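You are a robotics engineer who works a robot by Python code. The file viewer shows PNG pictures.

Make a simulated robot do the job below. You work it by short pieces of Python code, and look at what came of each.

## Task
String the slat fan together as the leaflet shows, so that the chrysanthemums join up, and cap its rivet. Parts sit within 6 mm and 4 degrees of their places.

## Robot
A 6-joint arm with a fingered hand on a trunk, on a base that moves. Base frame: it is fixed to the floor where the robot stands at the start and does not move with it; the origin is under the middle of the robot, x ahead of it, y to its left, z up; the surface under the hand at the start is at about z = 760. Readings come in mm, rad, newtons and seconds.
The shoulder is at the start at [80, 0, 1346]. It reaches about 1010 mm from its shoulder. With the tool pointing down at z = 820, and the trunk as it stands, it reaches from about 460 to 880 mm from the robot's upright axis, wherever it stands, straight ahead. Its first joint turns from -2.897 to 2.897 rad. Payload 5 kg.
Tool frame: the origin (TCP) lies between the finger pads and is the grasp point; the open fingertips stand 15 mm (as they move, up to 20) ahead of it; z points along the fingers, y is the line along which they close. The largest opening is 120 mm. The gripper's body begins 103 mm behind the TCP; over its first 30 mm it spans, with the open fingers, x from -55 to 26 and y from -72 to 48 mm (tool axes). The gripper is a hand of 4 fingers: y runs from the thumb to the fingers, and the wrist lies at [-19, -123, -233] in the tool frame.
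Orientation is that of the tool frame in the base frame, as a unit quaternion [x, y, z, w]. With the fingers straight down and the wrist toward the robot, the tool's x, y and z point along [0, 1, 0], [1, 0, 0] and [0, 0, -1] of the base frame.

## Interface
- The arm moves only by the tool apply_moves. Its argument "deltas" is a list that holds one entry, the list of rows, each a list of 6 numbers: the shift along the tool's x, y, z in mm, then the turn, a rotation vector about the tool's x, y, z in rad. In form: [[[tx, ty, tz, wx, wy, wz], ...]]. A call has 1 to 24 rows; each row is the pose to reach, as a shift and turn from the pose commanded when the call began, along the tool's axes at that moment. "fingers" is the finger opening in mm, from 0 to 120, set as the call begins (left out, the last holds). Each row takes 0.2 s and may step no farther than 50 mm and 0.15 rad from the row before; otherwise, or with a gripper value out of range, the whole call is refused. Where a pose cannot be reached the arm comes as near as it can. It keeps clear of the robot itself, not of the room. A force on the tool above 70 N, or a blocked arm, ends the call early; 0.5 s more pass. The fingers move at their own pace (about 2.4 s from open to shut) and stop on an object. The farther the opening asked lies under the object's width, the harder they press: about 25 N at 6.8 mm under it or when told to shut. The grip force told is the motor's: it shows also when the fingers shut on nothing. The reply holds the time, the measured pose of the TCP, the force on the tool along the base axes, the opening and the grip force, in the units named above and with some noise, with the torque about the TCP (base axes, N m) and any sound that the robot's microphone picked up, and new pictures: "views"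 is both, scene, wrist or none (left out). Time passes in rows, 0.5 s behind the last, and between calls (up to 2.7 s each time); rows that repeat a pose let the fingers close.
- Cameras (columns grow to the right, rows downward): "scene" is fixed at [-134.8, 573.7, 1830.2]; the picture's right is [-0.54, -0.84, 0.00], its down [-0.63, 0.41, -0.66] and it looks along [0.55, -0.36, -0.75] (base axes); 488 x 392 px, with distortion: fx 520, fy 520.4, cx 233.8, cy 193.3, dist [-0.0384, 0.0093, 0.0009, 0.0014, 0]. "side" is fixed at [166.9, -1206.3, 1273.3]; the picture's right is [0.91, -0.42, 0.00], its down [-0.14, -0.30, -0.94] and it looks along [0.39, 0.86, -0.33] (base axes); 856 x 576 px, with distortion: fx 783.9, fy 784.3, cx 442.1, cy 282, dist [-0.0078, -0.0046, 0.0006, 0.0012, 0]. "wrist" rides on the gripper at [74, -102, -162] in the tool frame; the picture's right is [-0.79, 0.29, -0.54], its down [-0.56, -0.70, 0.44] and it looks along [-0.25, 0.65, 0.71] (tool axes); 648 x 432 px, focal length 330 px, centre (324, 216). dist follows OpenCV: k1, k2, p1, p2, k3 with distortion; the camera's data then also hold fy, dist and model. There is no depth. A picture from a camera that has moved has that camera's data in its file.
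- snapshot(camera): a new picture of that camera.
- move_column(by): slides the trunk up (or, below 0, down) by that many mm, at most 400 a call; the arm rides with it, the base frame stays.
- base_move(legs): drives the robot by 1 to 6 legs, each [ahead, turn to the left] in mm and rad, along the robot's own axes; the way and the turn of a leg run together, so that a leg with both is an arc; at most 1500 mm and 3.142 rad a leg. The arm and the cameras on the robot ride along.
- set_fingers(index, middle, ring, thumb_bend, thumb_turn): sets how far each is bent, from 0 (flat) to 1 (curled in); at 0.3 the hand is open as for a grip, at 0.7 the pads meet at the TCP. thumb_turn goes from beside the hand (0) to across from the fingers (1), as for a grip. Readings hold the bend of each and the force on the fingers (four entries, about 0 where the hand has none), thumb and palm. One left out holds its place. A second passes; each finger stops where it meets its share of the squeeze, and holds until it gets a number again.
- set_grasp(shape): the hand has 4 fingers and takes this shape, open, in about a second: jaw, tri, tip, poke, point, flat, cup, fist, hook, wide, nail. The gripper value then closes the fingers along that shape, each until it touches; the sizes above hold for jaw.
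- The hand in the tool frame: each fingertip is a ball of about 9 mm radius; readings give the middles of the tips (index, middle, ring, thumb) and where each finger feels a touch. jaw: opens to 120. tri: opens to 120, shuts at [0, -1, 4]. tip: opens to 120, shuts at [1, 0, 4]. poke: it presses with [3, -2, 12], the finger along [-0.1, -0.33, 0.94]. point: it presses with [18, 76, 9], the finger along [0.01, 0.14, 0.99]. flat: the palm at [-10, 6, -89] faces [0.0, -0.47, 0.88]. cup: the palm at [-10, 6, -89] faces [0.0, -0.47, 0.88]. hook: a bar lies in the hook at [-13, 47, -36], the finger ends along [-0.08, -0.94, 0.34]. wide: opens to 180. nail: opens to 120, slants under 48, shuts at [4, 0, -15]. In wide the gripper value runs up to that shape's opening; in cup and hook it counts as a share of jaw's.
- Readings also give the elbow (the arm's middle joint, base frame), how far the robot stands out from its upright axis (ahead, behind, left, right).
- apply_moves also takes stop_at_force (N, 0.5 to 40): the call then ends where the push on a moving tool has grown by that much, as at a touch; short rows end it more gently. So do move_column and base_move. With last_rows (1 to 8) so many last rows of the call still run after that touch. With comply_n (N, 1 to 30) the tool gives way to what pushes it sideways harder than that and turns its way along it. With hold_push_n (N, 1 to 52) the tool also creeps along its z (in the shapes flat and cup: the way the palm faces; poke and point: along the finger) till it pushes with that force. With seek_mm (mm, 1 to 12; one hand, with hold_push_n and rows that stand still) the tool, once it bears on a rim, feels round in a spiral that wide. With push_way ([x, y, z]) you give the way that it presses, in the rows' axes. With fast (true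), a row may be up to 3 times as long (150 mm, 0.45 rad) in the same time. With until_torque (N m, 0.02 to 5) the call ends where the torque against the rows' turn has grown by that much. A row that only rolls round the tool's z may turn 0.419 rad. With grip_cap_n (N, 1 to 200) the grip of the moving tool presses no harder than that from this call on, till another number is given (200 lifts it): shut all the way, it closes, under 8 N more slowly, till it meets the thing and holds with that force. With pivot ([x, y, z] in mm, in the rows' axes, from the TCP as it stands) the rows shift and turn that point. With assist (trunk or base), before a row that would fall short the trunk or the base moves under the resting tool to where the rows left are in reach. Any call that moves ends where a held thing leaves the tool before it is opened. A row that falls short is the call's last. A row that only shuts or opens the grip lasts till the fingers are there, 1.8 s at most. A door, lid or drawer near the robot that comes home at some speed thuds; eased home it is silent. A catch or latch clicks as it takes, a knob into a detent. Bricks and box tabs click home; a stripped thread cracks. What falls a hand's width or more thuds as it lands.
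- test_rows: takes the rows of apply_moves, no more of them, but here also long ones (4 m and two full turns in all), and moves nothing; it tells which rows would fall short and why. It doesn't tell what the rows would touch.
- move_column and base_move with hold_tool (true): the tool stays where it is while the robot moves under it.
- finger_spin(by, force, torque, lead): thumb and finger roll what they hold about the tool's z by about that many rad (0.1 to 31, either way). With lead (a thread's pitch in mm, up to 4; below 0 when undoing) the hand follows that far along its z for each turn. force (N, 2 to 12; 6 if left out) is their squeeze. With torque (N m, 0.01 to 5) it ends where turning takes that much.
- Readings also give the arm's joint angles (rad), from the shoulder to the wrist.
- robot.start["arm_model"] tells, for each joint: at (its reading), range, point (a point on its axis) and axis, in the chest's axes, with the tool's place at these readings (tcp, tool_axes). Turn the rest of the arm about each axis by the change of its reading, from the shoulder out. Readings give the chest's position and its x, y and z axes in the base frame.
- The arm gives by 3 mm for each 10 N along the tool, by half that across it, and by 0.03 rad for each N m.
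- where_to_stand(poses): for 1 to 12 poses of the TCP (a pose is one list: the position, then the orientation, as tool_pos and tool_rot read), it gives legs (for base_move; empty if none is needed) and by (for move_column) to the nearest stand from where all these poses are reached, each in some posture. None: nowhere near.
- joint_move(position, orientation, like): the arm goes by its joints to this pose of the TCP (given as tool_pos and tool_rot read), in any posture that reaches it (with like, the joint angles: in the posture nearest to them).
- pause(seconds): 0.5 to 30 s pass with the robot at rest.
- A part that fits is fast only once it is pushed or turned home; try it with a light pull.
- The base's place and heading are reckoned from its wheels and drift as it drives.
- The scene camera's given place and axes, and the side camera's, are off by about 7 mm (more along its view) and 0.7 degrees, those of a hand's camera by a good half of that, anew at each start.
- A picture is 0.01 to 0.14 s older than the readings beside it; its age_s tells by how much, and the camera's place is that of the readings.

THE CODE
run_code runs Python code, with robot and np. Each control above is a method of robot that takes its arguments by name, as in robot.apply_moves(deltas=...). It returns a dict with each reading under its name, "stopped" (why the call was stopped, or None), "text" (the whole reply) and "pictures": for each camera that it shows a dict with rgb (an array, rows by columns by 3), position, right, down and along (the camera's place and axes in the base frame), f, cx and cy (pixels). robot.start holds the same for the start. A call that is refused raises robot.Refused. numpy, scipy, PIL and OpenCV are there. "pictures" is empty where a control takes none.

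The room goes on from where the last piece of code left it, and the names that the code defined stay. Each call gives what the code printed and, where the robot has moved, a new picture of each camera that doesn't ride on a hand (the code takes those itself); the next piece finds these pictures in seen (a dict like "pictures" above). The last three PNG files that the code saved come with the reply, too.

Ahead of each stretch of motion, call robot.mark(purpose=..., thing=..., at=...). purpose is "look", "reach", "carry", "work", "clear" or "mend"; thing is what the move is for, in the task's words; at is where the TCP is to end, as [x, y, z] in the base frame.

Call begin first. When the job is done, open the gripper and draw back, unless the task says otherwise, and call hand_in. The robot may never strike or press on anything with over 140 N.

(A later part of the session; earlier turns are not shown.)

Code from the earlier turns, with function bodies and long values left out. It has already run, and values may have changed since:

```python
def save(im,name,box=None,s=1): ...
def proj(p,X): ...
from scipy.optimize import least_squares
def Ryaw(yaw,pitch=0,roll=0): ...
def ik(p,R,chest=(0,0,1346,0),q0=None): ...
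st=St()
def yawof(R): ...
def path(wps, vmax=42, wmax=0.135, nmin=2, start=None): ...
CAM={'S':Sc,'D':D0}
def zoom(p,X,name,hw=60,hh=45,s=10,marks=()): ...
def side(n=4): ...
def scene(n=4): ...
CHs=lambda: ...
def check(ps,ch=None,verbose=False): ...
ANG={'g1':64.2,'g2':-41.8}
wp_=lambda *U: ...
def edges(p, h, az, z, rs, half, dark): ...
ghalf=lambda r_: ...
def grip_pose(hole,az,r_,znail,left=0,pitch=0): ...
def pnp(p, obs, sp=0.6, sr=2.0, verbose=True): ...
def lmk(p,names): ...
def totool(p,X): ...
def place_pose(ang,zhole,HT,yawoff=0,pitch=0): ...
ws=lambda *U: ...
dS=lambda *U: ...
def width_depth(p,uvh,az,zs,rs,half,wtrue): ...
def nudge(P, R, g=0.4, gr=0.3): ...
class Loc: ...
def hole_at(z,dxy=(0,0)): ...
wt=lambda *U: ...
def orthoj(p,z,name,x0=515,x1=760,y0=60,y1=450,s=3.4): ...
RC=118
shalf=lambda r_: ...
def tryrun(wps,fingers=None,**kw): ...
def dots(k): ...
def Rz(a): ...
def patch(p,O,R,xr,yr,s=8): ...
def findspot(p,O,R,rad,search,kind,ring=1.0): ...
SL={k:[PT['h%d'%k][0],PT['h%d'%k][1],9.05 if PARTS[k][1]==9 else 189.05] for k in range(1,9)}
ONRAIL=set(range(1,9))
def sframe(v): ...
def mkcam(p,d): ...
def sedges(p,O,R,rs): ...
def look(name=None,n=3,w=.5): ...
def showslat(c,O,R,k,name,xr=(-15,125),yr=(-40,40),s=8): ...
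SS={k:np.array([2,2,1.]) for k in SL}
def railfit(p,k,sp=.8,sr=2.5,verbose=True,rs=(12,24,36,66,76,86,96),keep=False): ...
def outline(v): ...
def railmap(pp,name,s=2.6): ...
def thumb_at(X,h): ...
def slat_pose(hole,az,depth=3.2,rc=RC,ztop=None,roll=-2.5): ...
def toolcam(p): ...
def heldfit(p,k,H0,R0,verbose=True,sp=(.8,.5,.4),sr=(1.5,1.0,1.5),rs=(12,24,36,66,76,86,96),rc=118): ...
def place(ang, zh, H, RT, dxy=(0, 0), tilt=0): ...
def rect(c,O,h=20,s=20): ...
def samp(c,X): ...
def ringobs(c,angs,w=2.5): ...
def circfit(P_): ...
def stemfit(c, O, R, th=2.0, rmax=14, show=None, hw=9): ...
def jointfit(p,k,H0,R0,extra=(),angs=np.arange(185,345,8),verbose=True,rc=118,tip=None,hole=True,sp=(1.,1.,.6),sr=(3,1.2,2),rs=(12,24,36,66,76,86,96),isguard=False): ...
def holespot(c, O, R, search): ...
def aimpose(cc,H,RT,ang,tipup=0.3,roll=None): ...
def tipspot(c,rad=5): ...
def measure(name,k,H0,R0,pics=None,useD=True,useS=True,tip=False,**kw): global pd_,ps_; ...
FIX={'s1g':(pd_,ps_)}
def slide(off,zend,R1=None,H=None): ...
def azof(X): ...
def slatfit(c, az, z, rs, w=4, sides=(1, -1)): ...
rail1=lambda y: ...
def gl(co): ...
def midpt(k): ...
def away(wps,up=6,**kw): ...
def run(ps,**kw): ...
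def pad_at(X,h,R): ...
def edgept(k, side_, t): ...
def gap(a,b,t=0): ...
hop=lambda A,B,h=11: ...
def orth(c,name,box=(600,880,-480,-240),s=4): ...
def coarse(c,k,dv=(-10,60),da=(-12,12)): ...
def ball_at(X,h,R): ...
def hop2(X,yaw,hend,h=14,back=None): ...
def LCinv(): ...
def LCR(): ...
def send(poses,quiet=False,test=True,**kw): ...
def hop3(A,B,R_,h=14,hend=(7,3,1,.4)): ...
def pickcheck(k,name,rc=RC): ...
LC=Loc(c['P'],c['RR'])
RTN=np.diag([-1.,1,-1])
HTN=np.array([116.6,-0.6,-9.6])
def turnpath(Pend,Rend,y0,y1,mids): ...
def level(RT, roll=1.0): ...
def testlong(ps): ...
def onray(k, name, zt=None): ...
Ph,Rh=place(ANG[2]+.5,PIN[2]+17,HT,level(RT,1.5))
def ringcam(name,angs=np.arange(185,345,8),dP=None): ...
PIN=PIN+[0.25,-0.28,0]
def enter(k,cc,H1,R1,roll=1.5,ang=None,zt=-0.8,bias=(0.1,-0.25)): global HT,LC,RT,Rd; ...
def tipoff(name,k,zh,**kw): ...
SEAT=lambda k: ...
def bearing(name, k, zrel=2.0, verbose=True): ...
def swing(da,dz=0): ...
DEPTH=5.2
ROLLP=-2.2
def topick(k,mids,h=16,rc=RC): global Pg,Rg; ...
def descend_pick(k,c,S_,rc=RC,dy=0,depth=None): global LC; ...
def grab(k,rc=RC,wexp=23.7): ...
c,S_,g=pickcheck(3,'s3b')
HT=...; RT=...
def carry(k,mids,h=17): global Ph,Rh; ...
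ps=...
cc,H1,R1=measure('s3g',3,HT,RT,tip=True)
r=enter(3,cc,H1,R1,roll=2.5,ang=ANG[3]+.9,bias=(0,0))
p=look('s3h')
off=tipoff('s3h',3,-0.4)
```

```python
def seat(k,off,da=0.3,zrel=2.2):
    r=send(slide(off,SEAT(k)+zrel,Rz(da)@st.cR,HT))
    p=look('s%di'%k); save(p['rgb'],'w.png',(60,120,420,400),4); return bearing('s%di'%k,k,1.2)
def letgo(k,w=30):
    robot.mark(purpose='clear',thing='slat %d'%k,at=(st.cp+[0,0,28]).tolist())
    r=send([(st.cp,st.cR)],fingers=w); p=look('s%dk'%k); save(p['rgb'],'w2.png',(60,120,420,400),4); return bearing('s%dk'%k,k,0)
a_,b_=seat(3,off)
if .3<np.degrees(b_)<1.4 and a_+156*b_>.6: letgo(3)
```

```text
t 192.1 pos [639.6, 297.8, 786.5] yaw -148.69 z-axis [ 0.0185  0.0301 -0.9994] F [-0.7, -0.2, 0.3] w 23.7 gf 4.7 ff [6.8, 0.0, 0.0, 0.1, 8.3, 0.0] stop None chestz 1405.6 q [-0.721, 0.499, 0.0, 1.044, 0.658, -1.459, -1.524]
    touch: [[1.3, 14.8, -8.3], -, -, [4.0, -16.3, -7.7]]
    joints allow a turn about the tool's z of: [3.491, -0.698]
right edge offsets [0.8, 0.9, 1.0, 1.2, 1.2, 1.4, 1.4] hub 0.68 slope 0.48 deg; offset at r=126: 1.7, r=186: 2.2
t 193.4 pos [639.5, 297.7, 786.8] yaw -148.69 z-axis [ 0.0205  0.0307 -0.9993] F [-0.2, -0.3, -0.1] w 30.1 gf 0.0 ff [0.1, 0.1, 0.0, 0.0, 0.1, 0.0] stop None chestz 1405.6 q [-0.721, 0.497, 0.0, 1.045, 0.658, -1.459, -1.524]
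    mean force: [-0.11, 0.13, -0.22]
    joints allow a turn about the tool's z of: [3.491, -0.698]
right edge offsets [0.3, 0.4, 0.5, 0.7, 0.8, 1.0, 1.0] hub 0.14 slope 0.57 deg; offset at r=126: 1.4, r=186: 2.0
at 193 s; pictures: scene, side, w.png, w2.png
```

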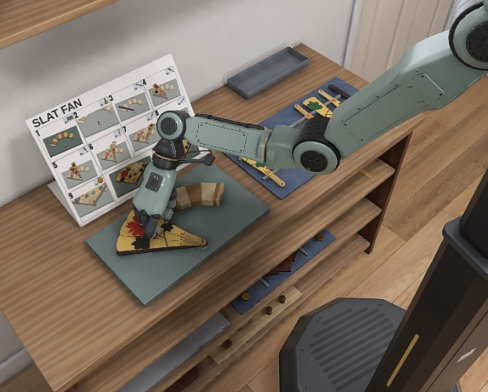

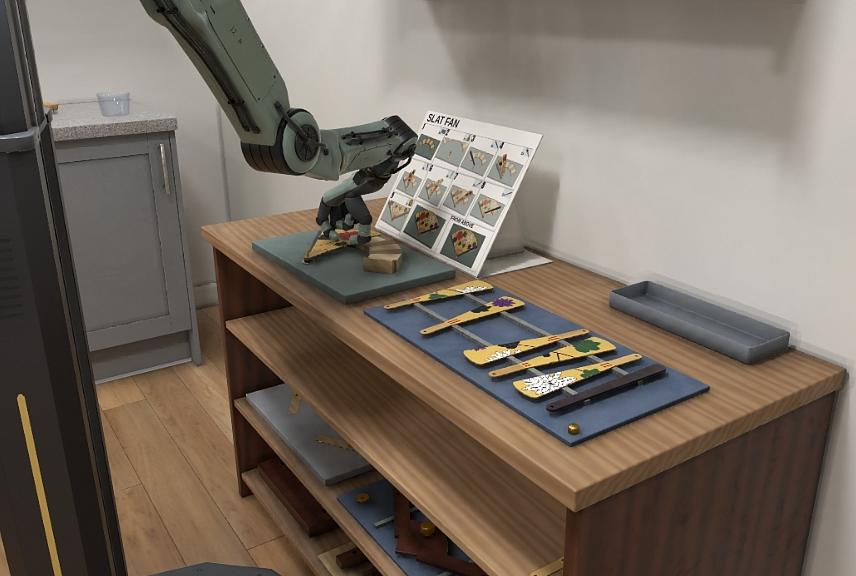

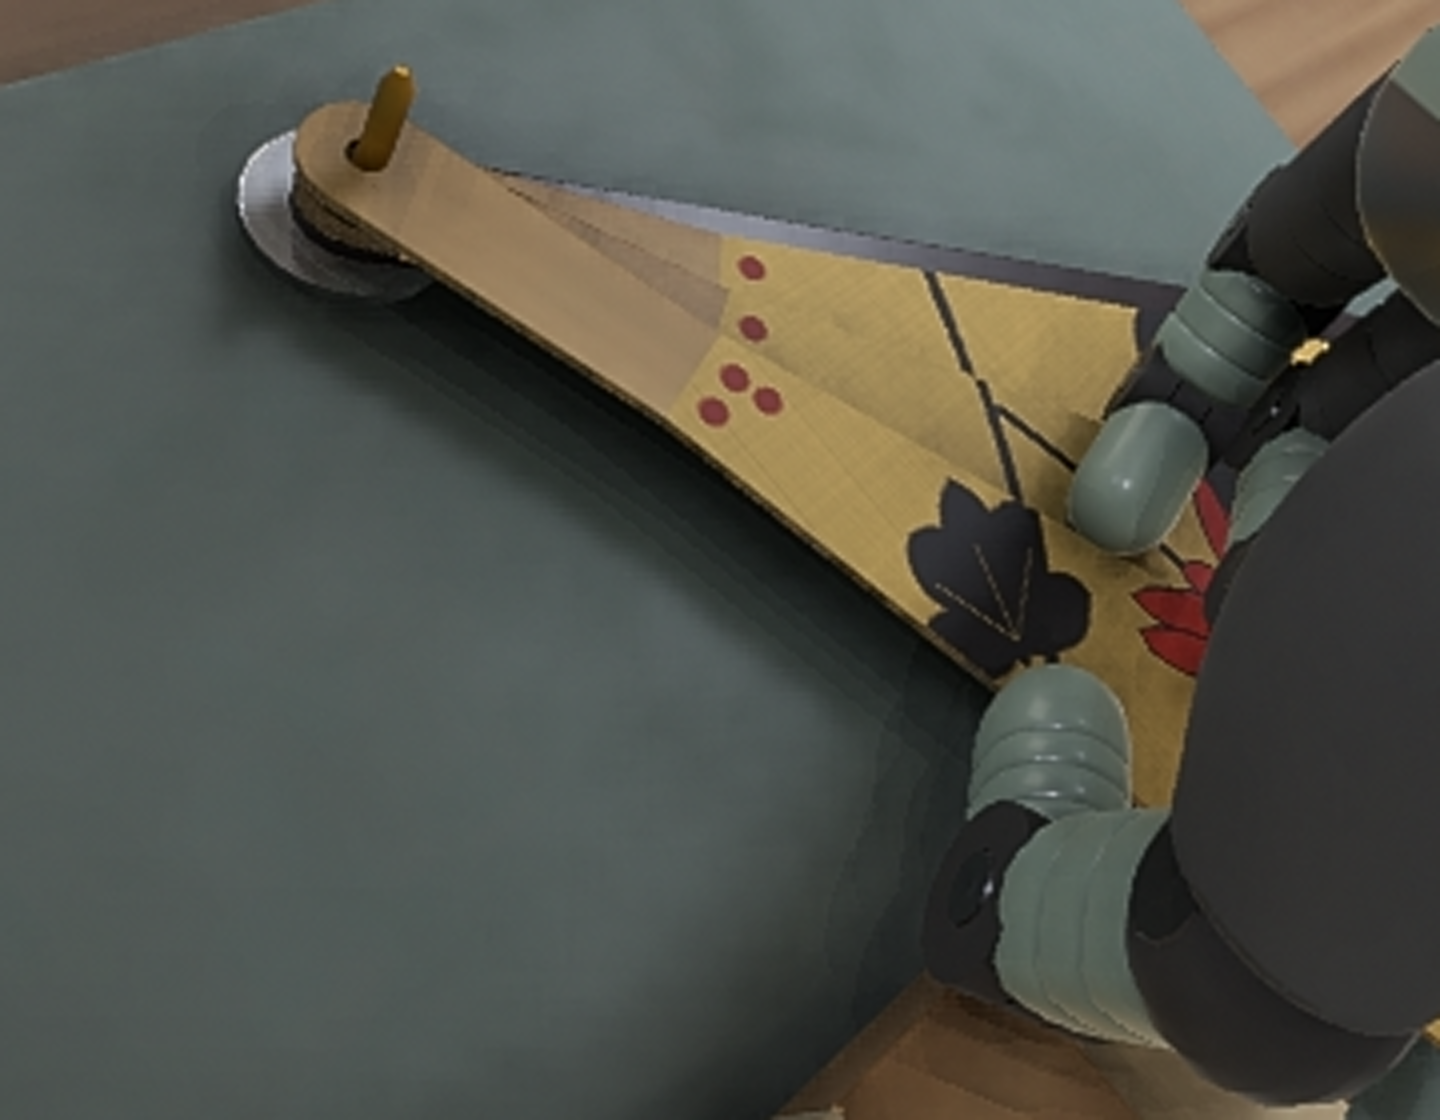

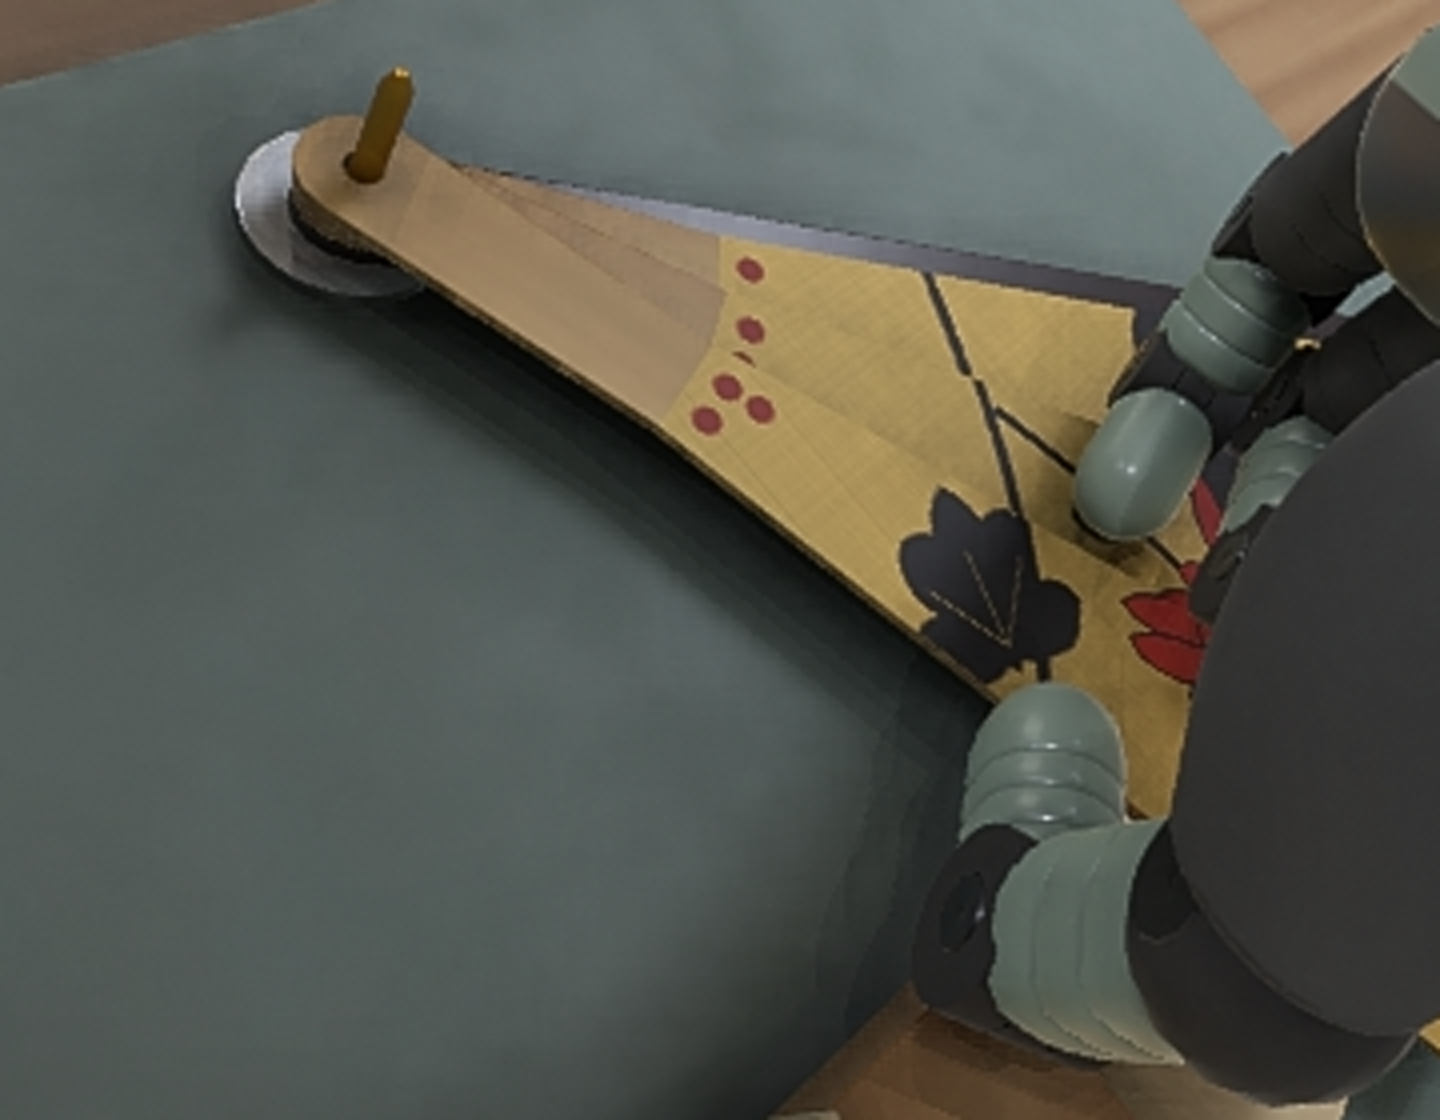

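```python
Pa=st.cp.copy()
for k in (4,5,6,7,8):
    O,R=sframe(SL[k]); Pg,Rg=slat_pose(O,SL[k][2],DEPTH,RC,roll=ROLLP)
    for dz in (0,16,30):
        q,e=ik(Pg+[0,0,dz],Rg,CHs(),q0=np.array([0,.3,1.2,0.6 if Rg[0,0]<0 else -.6,-1.7,-1.8 if Rg[0,0]<0 else 1.5])); print(k,dz,Pg.round(0),q.round(2),round(e,1))
ps=topick(4,[(Pa[0]+3,Pa[1]-14,827,209,0,-2),(690,20,840,195,-8,-2),(738,-240,822,188,-8,-2)],h=14)
check(ps,verbose=True)
```

```text
4 0 [ 757. -335.  767.] [ 0.47  0.72  0.58  0.54 -1.73 -2.25] 0.0
4 16 [ 757. -335.  767.] [ 0.47  0.69  0.69  0.54 -1.8  -2.21] 0.0
4 30 [ 757. -335.  767.] [ 0.47  0.67  0.77  0.55 -1.85 -2.18] 0.0
5 0 [716. -31. 767.] [-0.05  0.28  1.31  0.68 -1.7  -1.7 ] 0.0
5 16 [716. -31. 767.] [-0.05  0.28  1.36  0.68 -1.74 -1.66] 0.0
5 30 [716. -31. 767.] [-0.05  0.28  1.41  0.69 -1.77 -1.64] 0.0
6 0 [ 744. -397.  767.] [ 0.19  0.2   1.42 -0.64 -1.38  1.24] 0.0
6 16 [ 744. -397.  767.] [ 0.19  0.2   1.47 -0.64 -1.42  1.21] 0.0
6 30 [ 744. -397.  767.] [ 0.19  0.2   1.51 -0.63 -1.45  1.19] 0.0
7 0 [ 723. -281.  767.] [-0.06  0.13  1.52 -0.68 -1.59  1.47] 0.0
7 16 [ 723. -281.  767.] [-0.06  0.13  1.57 -0.68 -1.63  1.44] 0.0
7 30 [ 723. -281.  767.] [-0.06  0.13  1.61 -0.69 -1.66  1.42] 0.0
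8 0 [ 726. -137.  767.] [ 0.14  0.39  1.15  0.62 -1.85 -1.99] 0.0
8 16 [ 726. -137.  767.] [ 0.14  0.38  1.21  0.63 -1.89 -1.96] 0.0
8 30 [ 726. -137.  767.] [ 0.14  0.38  1.25  0.63 -1.93 -1.93] 0.0
rows 18
max err 0.0 qmin [-0.73  0.18  0.68  0.54 -1.94 -2.22] qmax [ 0.47  0.69  1.67  0.72 -1.47 -1.41]
[[-0.73  0.49  1.07  0.65 -1.47 -1.51  0.  ]
 [-0.71  0.48  1.13  0.66 -1.52 -1.47  0.  ]
 [-0.67  0.44  1.26  0.67 -1.59 -1.41  0.  ]
 [-0.59  0.36  1.4   0.67 -1.63 -1.41  0.  ]
 [-0.51  0.3   1.5   0.68 -1.67 -1.43  0.  ]
 [-0.42  0.25  1.57  0.68 -1.71 -1.47  0.  ]
 [-0.33  0.22  1.62  0.69 -1.74 -1.52  0.  ]
 [-0.23  0.19  1.66  0.71 -1.77 -1.57  0.  ]
 [-0.12  0.18  1.67  0.72 -1.8  -1.63  0.  ]
 [-0.02  0.19  1.65  0.72 -1.85 -1.69  0.  ]
 [ 0.07  0.22  1.61  0.72 -1.88 -1.76  0.  ]
 [ 0.16  0.25  1.56  0.72 -1.91 -1.83  0.  ]
 [ 0.25  0.29  1.49  0.71 -1.93 -1.9   0.  ]
 [ 0.32  0.34  1.39  0.69 -1.94 -1.97  0.  ]
 [ 0.39  0.42  1.26  0.66 -1.94 -2.04  0.  ]
 [ 0.44  0.53  1.06  0.61 -1.92 -2.11  0.  ]
 [ 0.47  0.65  0.8   0.56 -1.86 -2.18  0.  ]
 [ 0.47  0.69  0.68  0.54 -1.79 -2.22  0.  ]]
max err 0.0 qmin [-0.73  0.18  0.68  0.54 -1.94 -2.22] qmax [ 0.47  0.69  1.67  0.72 -1.47 -1.41]
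at 193 s; pictures: none, as the robot has not moved
```

```python
robot.mark(purpose='reach',thing='slat 4',at=Pg.tolist())
r=run(ps,fingers=31)
SL[6]=coarse(side(4),6,(-4,4),(-3,3)); SS[6]=np.array([2,2,1.])
p=look('s4a'); c,S_=railfit(CAM['s4a'],4,keep=True); showslat(c,*sframe(S_[4]),4,'sl.png',yr=(-55,55)); orthoj(scene(6),792,'j.png')
print(gap(7,4,12)[1],gap(4,6,12)[1],st.r['fingertips'])
```

```text
t 197.5 pos [760.4, -336.4, 782.4] yaw -173.58 z-axis [-0.0045  0.0438 -0.999 ] F [0.2, -0.2, 0.3] w 30.4 gf 0.0 ff [0.0, 0.0, 0.1, 0.1, 0.1, 0.1] stop None chestz 1404.7 q [0.469, 0.716, 0.0, 0.632, 0.543, -1.777, -2.231]
    joints allow a turn about the tool's z of: [4.712, -0.175]
slat 6 shift 0.9 turn -0.2 score 0.38
railfit d [-0.86  0.46 -0.97  3.54  0.59 -0.38] sd [0.35 0.5  0.36] cost 15.8 obs {4: 5, 6: 5, 7: 2, 8: 1} edges 11 slat [ 641.5  -346.59    6.24] [0.79 0.91 0.14] P-cmd [ 2.1 -0.   0.2] [ 0.47 -0.02  0.21]
25.86446682773133 31.099917485572124 [[3.6, 25.8, -14.9], [-10.9, -4.7, -56.5], [-32.8, -8.0, -66.3], [3.6, -25.4, -16.4]]
at 198 s; pictures: scene, side, sl.png, j.png
```

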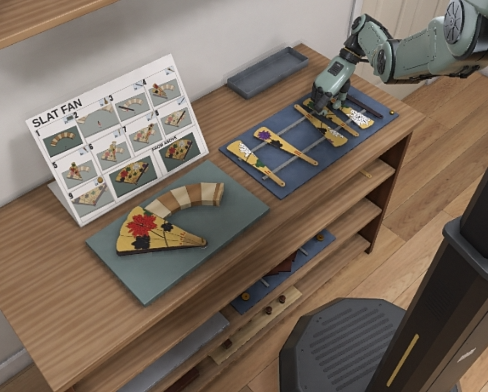

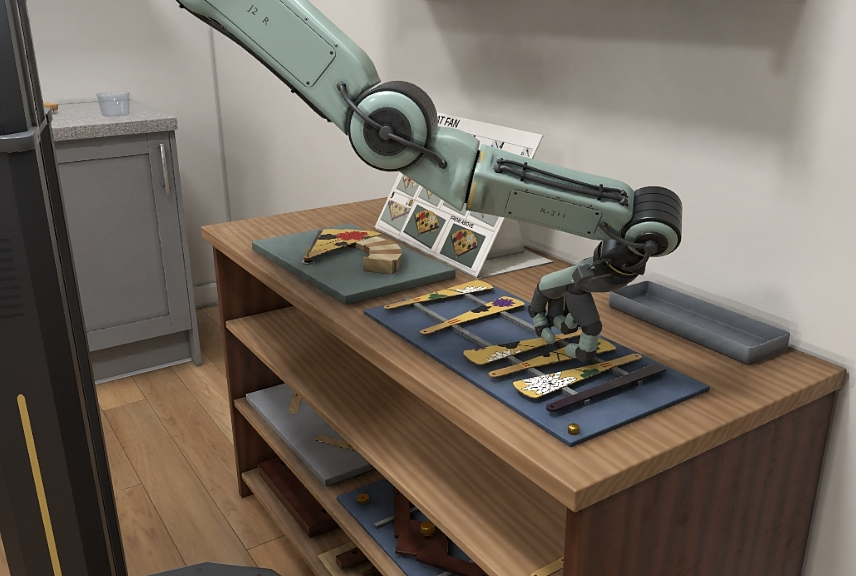

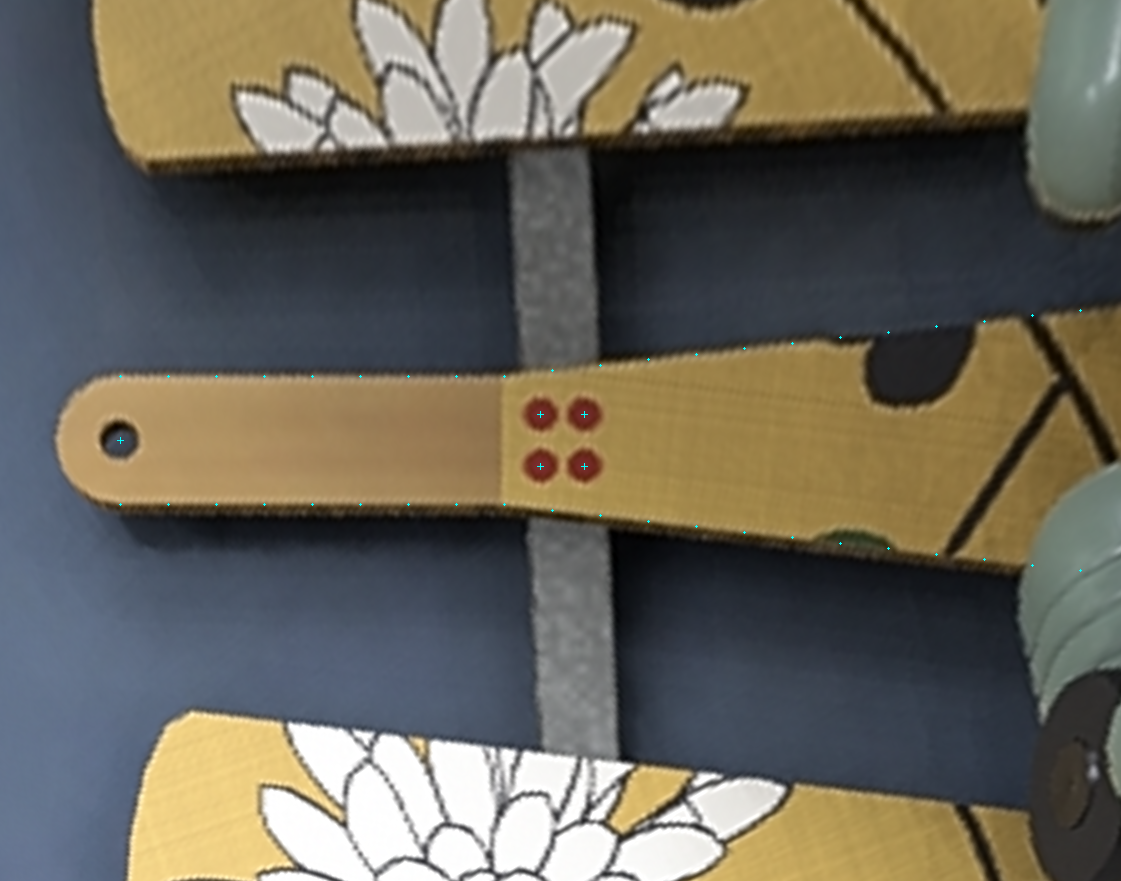

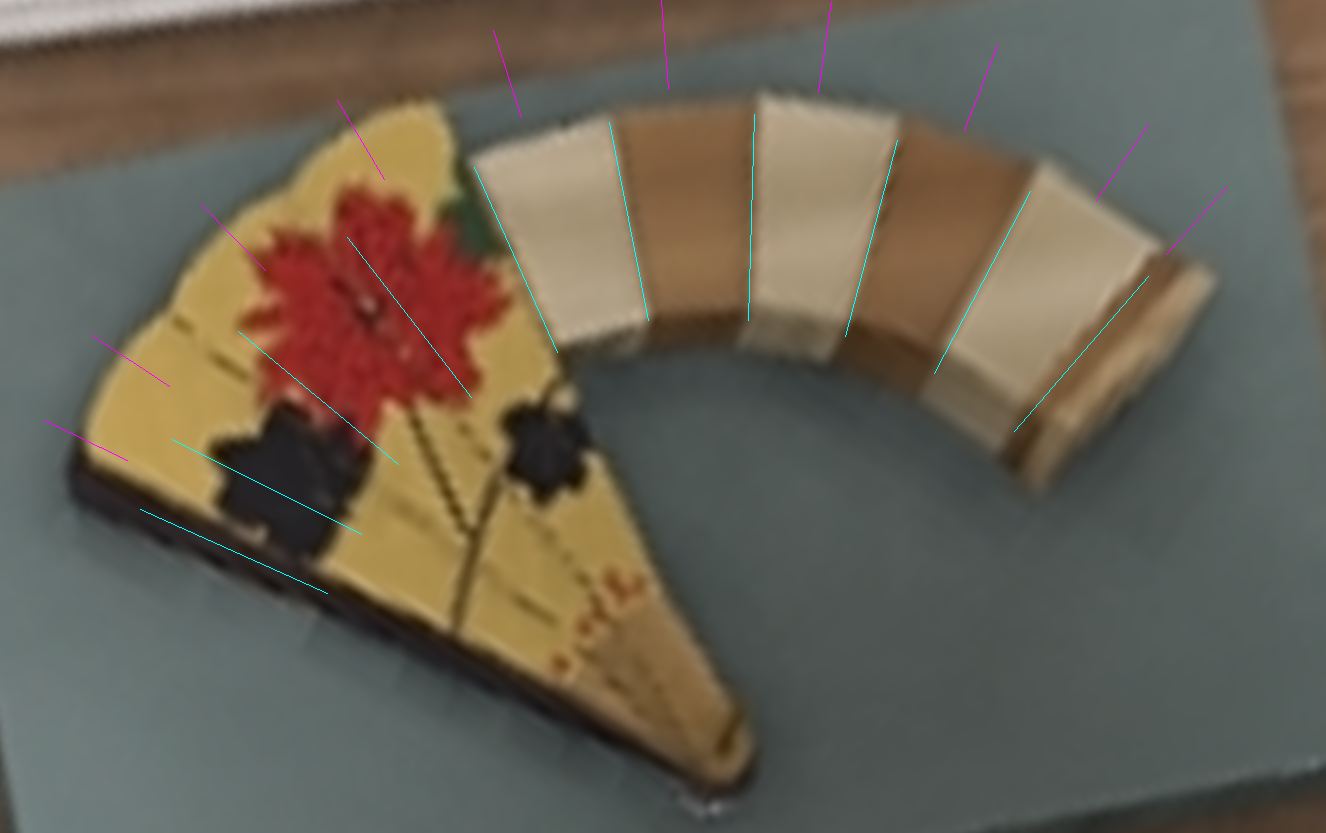

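```python
def pick(k,dy=0,rc=RC,wexp=23.7):
    global c,S_,HT,RT
    r=descend_pick(k,c,S_,dy=dy,rc=rc)
    c,S_,g=pickcheck(k,'s%db'%k,rc)
    if g[2]<-10.4 and abs(g[1])<2.3 and r['finger forces'][0]<1.5 and r['finger forces'][4]<2.5:
        if grab(k,rc,wexp):
            HT,RT,_=heldfit(CAM['s%dd'%k],k,HTN+[rc-118,0,0],RTN,sp=(1,.8,.5),sr=(2,2,2),rc=rc); return True
    else: print('NOT CLOSED'); save(c['rgb'],'w.png',(130,130,420,400),4)
    return False
ok=pick(4,dy=0.4)
```

```text
t 198.8 pos [757.4, -334.6, 767.6] yaw -174.03 z-axis [-0.0078  0.0337 -0.9994] F [-0.5, 0.3, 2.2] w 30.4 gf 0.1 ff [0.1, 0.0, 0.0, 0.0, 0.9, 0.0] stop None chestz 1404.7 q [0.468, 0.726, 0.0, 0.569, 0.532, -1.724, -2.246]
    touch: [-, -, -, [0.7, -47.4, -11.7]]
    joints allow a turn about the tool's z of: [4.538, -0.175]
railfit d [-0.04  0.97 -1.03  1.14 -0.72 -0.91] sd [0.26 0.42 0.32] cost 8.4 obs {4: 5, 6: 4, 8: 1} edges 9 slat [ 641.62 -346.65    6.22] [ 0.12 -0.06 -0.02] P-cmd [ 0.7  0.8 -0.3] [ 0.08  0.12 -0.21]
slat top at grip in tool [ -0.95  -0.83 -11.8 ] [3.6, 25.8, -14.9] [3.6, -25.4, -16.4]
t 199.9 pos [757.5, -334.6, 768.1] yaw -174.03 z-axis [-0.0078  0.0337 -0.9994] F [0.0, 0.1, 2.5] w 24.6 gf 5.3 ff [5.6, 0.0, 0.0, 0.0, 4.6, 0.1] stop None chestz 1404.6 q [0.466, 0.724, 0.0, 0.572, 0.532, -1.726, -2.244]
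    mean force: [0.01, -0.13, 1.6]
    touch: [[2.9, 15.0, -9.1], -, -, [3.0, -16.9, -9.8]]
    joints allow a turn about the tool's z of: [4.538, -0.175]
t 201.4 pos [758.2, -333.7, 795.3] yaw -174.03 z-axis [-0.0078  0.0337 -0.9994] F [0.8, -0.1, 0.3] w 23.9 gf 5.3 ff [6.3, 0.0, 0.0, 0.1, 6.2, 0.0] stop None chestz 1404.6 q [0.466, 0.672, 0.0, 0.756, 0.548, -1.838, -2.175]
    touch: [[2.6, 15.1, -8.8], -, -, [4.5, -15.8, -9.0]]
    joints allow a turn about the tool's z of: [4.887, -0.524]
heldfit [-0.65  0.32  0.16  2.85  1.39  0.83] cost 25.2 n 5 13 hole [117.2   -2.05 -12.57] px [149.75 160.1 ]
at 201 s; pictures: scene, side, w.png
```

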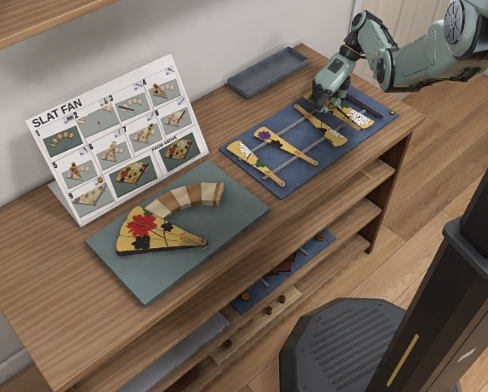

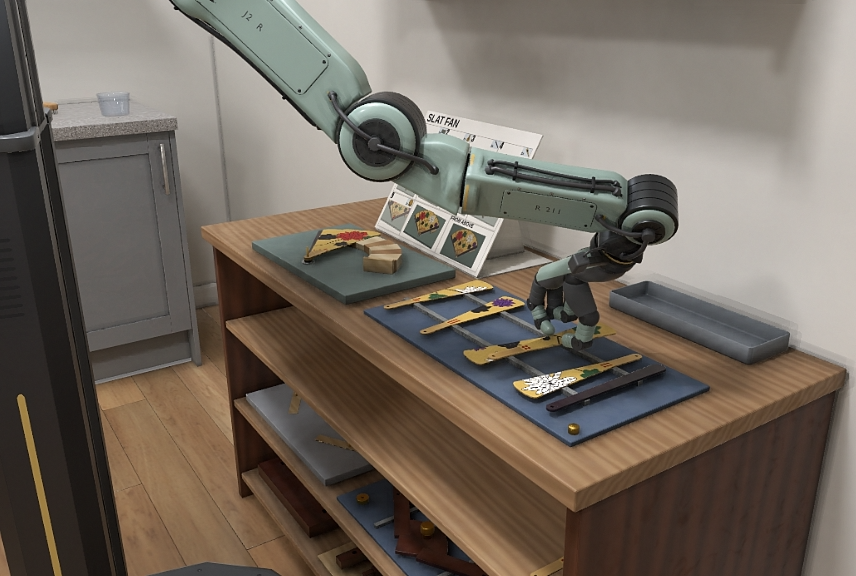

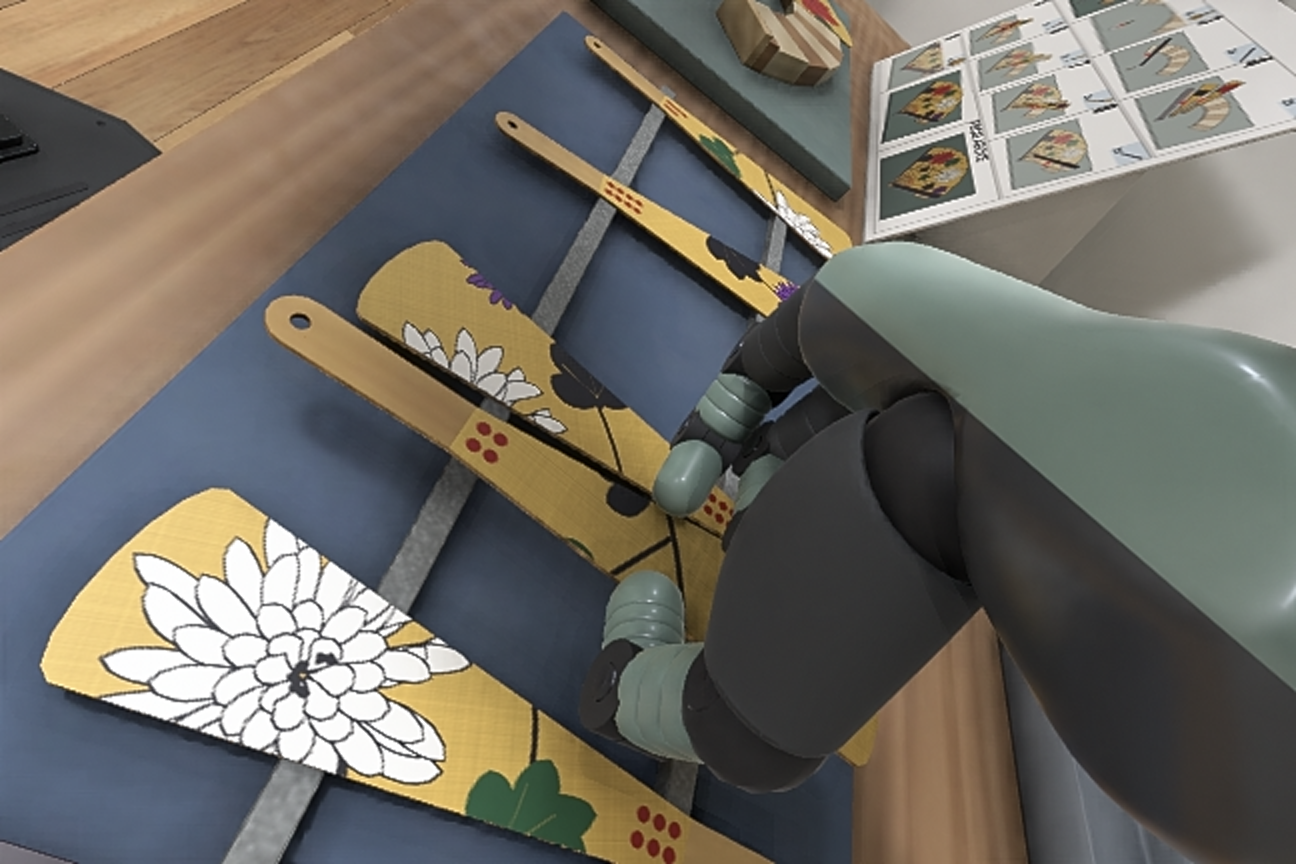

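```python
ps=carry(4,lambda P_,y_:[(738,-235,822,188,-8,-2),(690,10,848,193,-7,-2),(P_[0]+5,P_[1]-50,P_[2]+17,y_-1,0,-2)])
print([(p_+R_@HT).round(0).tolist() for p_,R_ in ps])
r=run(ps)
cc,H1,R1=measure('s4g',4,HT,RT,tip=True)
```

```text
rows 16
max err 0.0 qmin [-0.67  0.18  0.9   0.57 -1.94 -2.14] qmax [ 0.45  0.6   1.69  0.72 -1.48 -1.27]
[[638.0, -333.0, 810.0], [631.0, -301.0, 815.0], [623.0, -261.0, 818.0], [615.0, -221.0, 824.0], [607.0, -180.0, 831.0], [599.0, -140.0, 837.0], [590.0, -99.0, 841.0], [583.0, -58.0, 845.0], [575.0, -17.0, 846.0], [568.0, 24.0, 849.0], [561.0, 65.0, 850.0], [555.0, 107.0, 851.0], [549.0, 148.0, 851.0], [545.0, 190.0, 850.0], [541.0, 221.0, 838.0], [540.0, 237.0, 831.0]]
t 205.0 pos [651.4, 275.0, 819.2] yaw -162.29 z-axis [ 0.0121  0.0262 -0.9996] F [-0.5, -0.1, 0.8] w 23.8 gf 5.2 ff [7.1, 0.1, 0.0, 0.1, 6.4, 0.1] stop None chestz 1404.6 q [-0.675, 0.398, 0.0, 1.3, 0.634, -1.478, -1.272]
    touch: [[2.3, 14.9, -7.9], -, -, [5.3, -16.2, -8.3]]
    joints allow a turn about the tool's z of: [3.491, -1.047]
no tip 171.0
joint [ 0.33 -0.3   0.08 -3.02  0.96 -0.11 -0.42 -0.26  0.25 -0.19  0.5   0.1 ] cost 5.3 n 5 3 20
  hole in tool [116.81  -2.18 -14.62] hole-PIN [ 0.2   0.3  18.56] az 18.59 pitch(tip up) -1.19 roll(left up) 1.16 P-cmd [-0.18  0.22 -0.95] extra res []
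   side [ -0.74   1.16   1.15  95.37 -10.17] 2.8
   scene [-0.43  1.53  1.25 74.51 -1.05] 5.0
joint [ 0.33 -0.46  0.23 -2.96  0.65 -0.38 -1.33  0.54 -1.93 -1.1  -1.2  -0.77] cost 14.2 n 5 3 20
  hole in tool [116.83  -1.78 -14.13] hole-PIN [-0.9   1.6  15.74] az 18.25 pitch(tip up) -0.82 roll(left up) 1.13 P-cmd [-1.09  1.02 -3.14] extra res [[0.1, 0.11], [0.25, -0.28]]
at 205 s; pictures: scene, side, z.png
```

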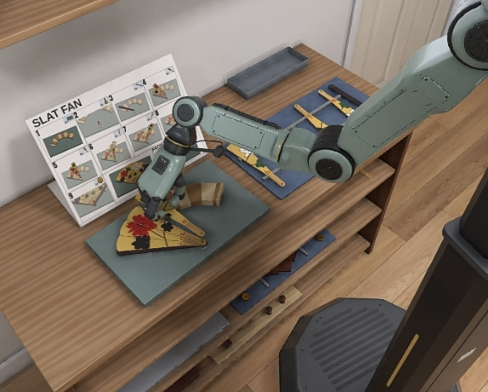

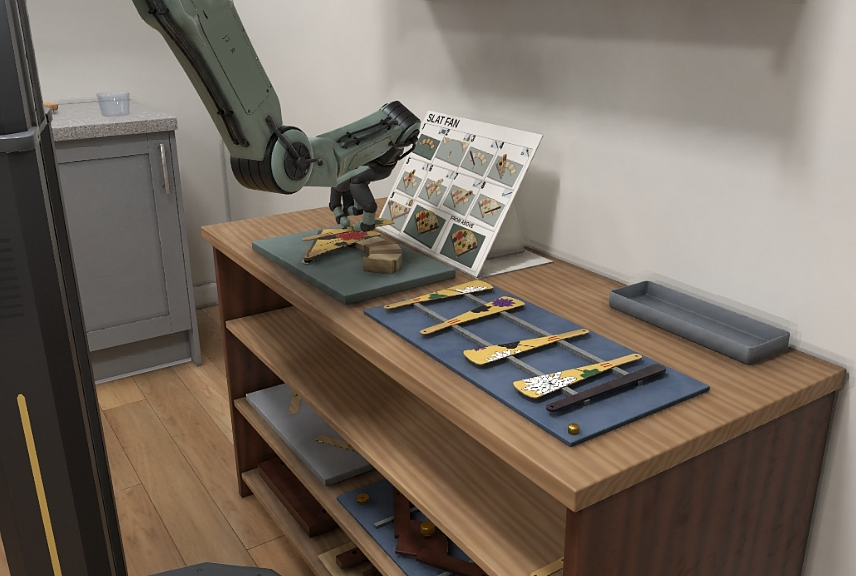

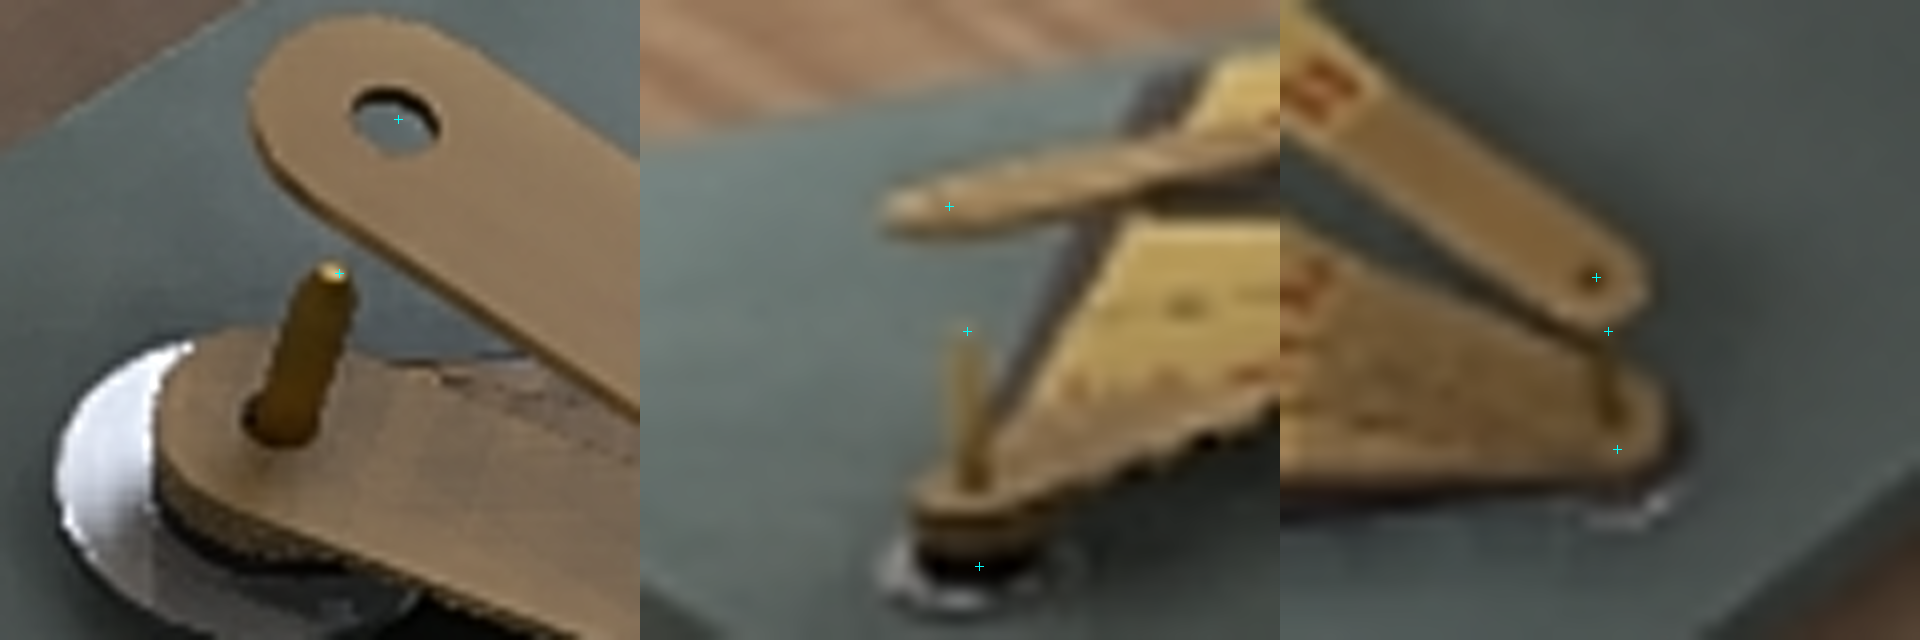

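```python
exec("""def tipspot(c,rad=4):
    u=np.round(proj(c,PIN)).astype(int); im=c['rgb'][u[1]-rad:u[1]+rad+1,u[0]-rad:u[0]+rad+1].astype(float); v=im[...,1]
    if v.max()<150: print('no tip',v.max()); return None
    w=np.clip(v-(v.max()+120)/2,0,None); yy,xx=np.mgrid[-rad:rad+1,-rad:rad+1]; return u+np.array([(w*xx).sum(),(w*yy).sum()])/w.sum()
""")
RA=lambda k: ANG[k]+np.arange(140,300,8)
cc,H1,R1=measure('s4g',4,HT,RT,pics=FIX['s4g'],tip=True,angs=RA(4))
r=enter(4,cc,H1,R1,roll=2.0,ang=ANG[4]+1.0,bias=(-.1,-.1))
p=look('s4h'); off=tipoff('s4h',4,-0.3,angs=RA(4)); zoom(p,PIN,'z2.png',30,25,14)
```

```text
joint [ 0.33 -0.3   0.08 -3.02  0.96 -0.11 -0.47 -0.25  0.08 -0.1   1.12  0.08] cost 5.6 n 5 3 18
  hole in tool [116.81  -2.18 -14.62] hole-PIN [ 0.16  0.32 18.46] az 18.59 pitch(tip up) -1.23 roll(left up) 1.18 P-cmd [-0.23  0.23 -1.12] extra res []
   side [ -0.76   1.09   1.16  95.83 -10.29] 2.9
   scene [-0.44  1.5   1.27 74.86 -0.87] 5.4
joint [ 0.33 -0.46  0.24 -2.96  0.63 -0.38 -1.36  0.62 -1.98 -1.94 -0.29 -0.82] cost 14.3 n 5 3 18
  hole in tool [116.83  -1.76 -14.1 ] hole-PIN [-0.93  1.71 15.8 ] az 18.24 pitch(tip up) -0.87 roll(left up) 1.11 P-cmd [-1.13  1.1  -3.19] extra res [[0.11, 0.09], [0.22, -0.27]]
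t 206.5 pos [651.9, 274.3, 804.9] yaw -161.85 z-axis [ 0.0227  0.0482 -0.9986] F [-0.1, 0.3, 0.0] w 23.8 gf 5.1 ff [7.4, 0.0, 0.1, 0.1, 6.2, 0.0] stop None chestz 1404.6 q [-0.668, 0.391, 0.0, 1.265, 0.649, -1.435, -1.323]
    touch: [[2.6, 14.7, -8.1], -, -, [5.2, -16.2, -8.8]]
    joints allow a turn about the tool's z of: [3.491, -1.047]
joint [ 0.07 -0.06 -0.17  0.36 -0.03 -0.24  0.04 -0.24  0.21 -0.62  1.45  0.24] cost 5.7 n 4 4 18
  hole in tool [116.78  -1.33 -13.87] hole-PIN [ 1.39 -0.2   0.98] az 18.53 pitch(tip up) 0.09 roll(left up) 2.45 P-cmd [ 1.23 -0.27  0.78] extra res []
off [ 0.91  0.62 -0.3 ] grip az 17.90 z 814.9
z2.png box (120, 132) s 14
at 206 s; pictures: scene, side, z.png, z2.png
```

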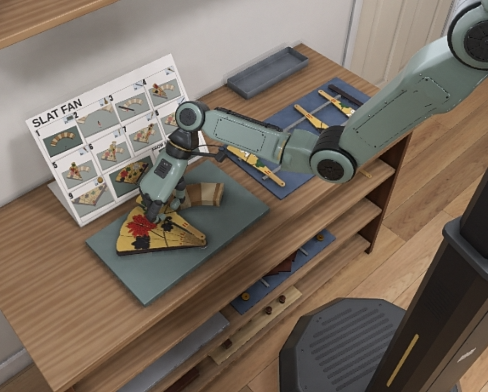

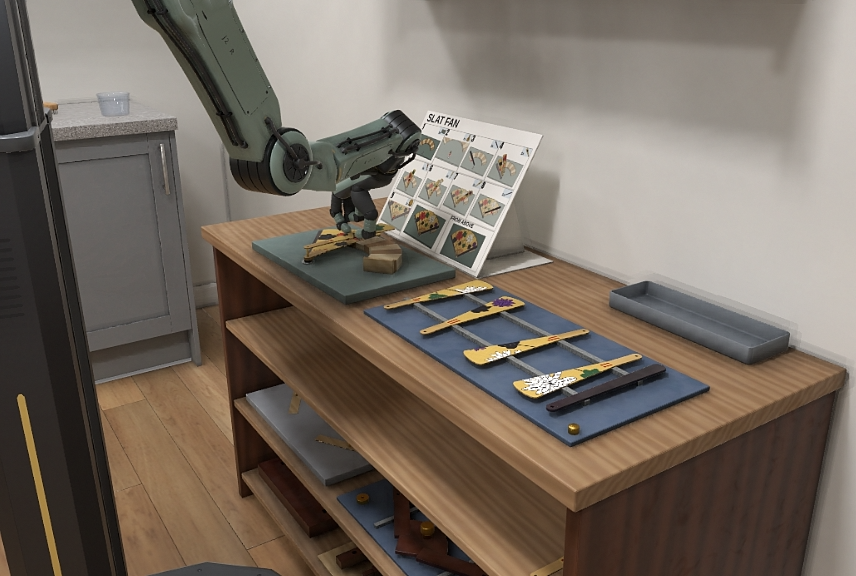

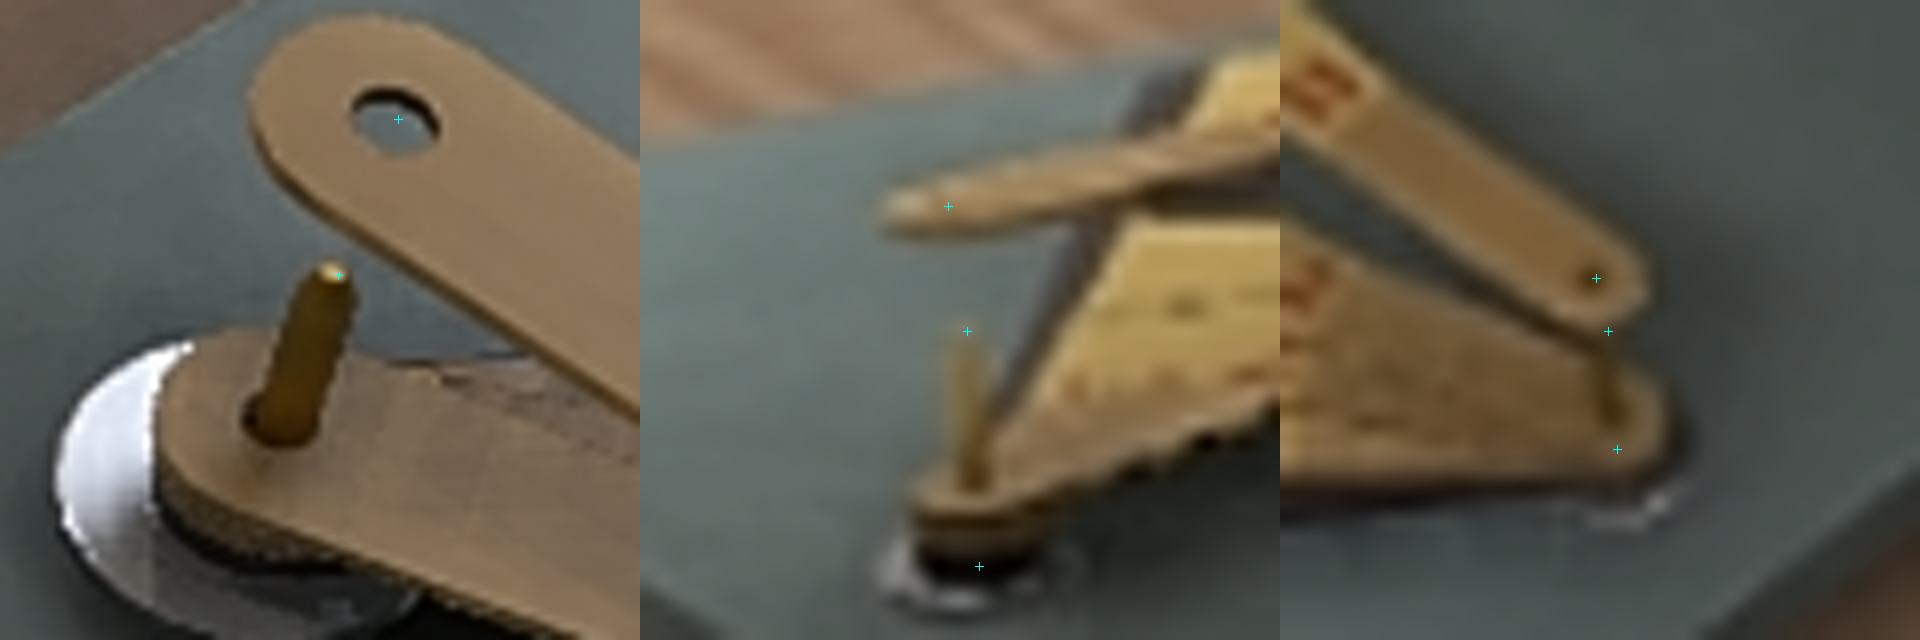

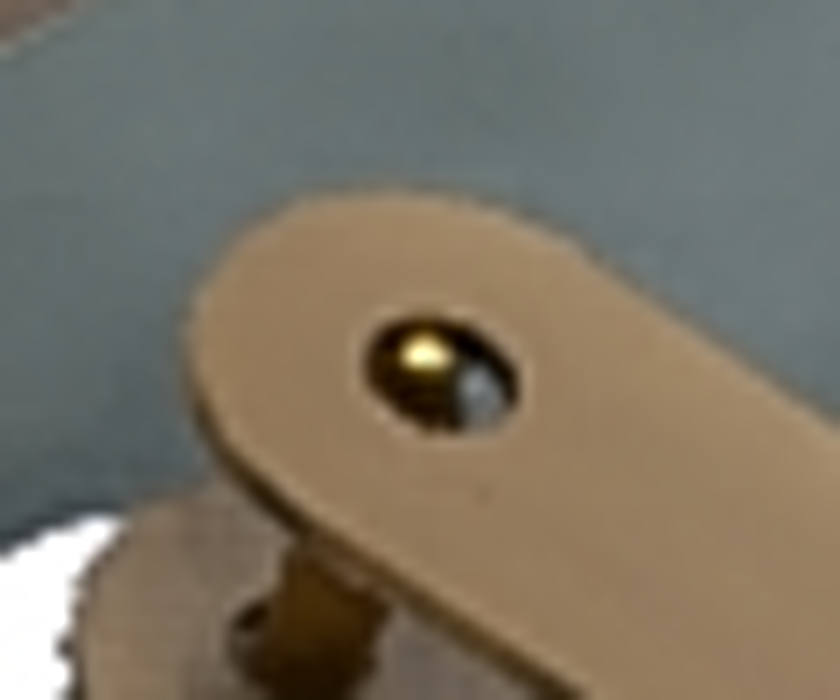

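```python
exec("""def bearing(name,k,zrel=2.0):
    c_=ringcam(name,RA(k)); z=SEAT(k)+zrel; az=ANG[k]; rs=np.array((15,25,35,62,70,78,86.)); o=slatfit(c_,az,z,rs,w=3.5,sides=(-1,))[-1]
    s=least_squares(lambda x:x[0]+x[1]*rs-o,[0,0],loss='cauchy',f_scale=.2); a,b=s.x
    print('right edge offsets',o,'hub %.2f slope %.2f deg; offset at r=126: %.1f, r=186: %.1f'%(a,np.degrees(b),a+b*126,a+b*186)); return a,b
""")
a_,b_=seat(4,off*[.6,.6,1],da=.35)
if .2<np.degrees(b_)<1.3 and a_+156*b_>.8: letgo(4)
```

```text
t 208.1 pos [651.9, 274.6, 788.8] yaw -161.26 z-axis [ 0.0204  0.048  -0.9986] F [-0.1, -0.9, 0.6] w 21.2 gf 5.5 ff [0.2, 0.1, 0.1, 0.1, 0.1, 0.0] stop None chestz 1404.6 q [-0.67, 0.396, 0.0, 1.208, 0.656, -1.398, -1.36]
    joints allow a turn about the tool's z of: [3.491, -0.873]
right edge offsets [-1.2, -1.2, -1.1, -1.0, -0.9, -1.0, -0.9] hub -1.27 slope 0.25 deg; offset at r=126: -0.7, r=186: -0.5
at 208 s; pictures: scene, side, w.png
```

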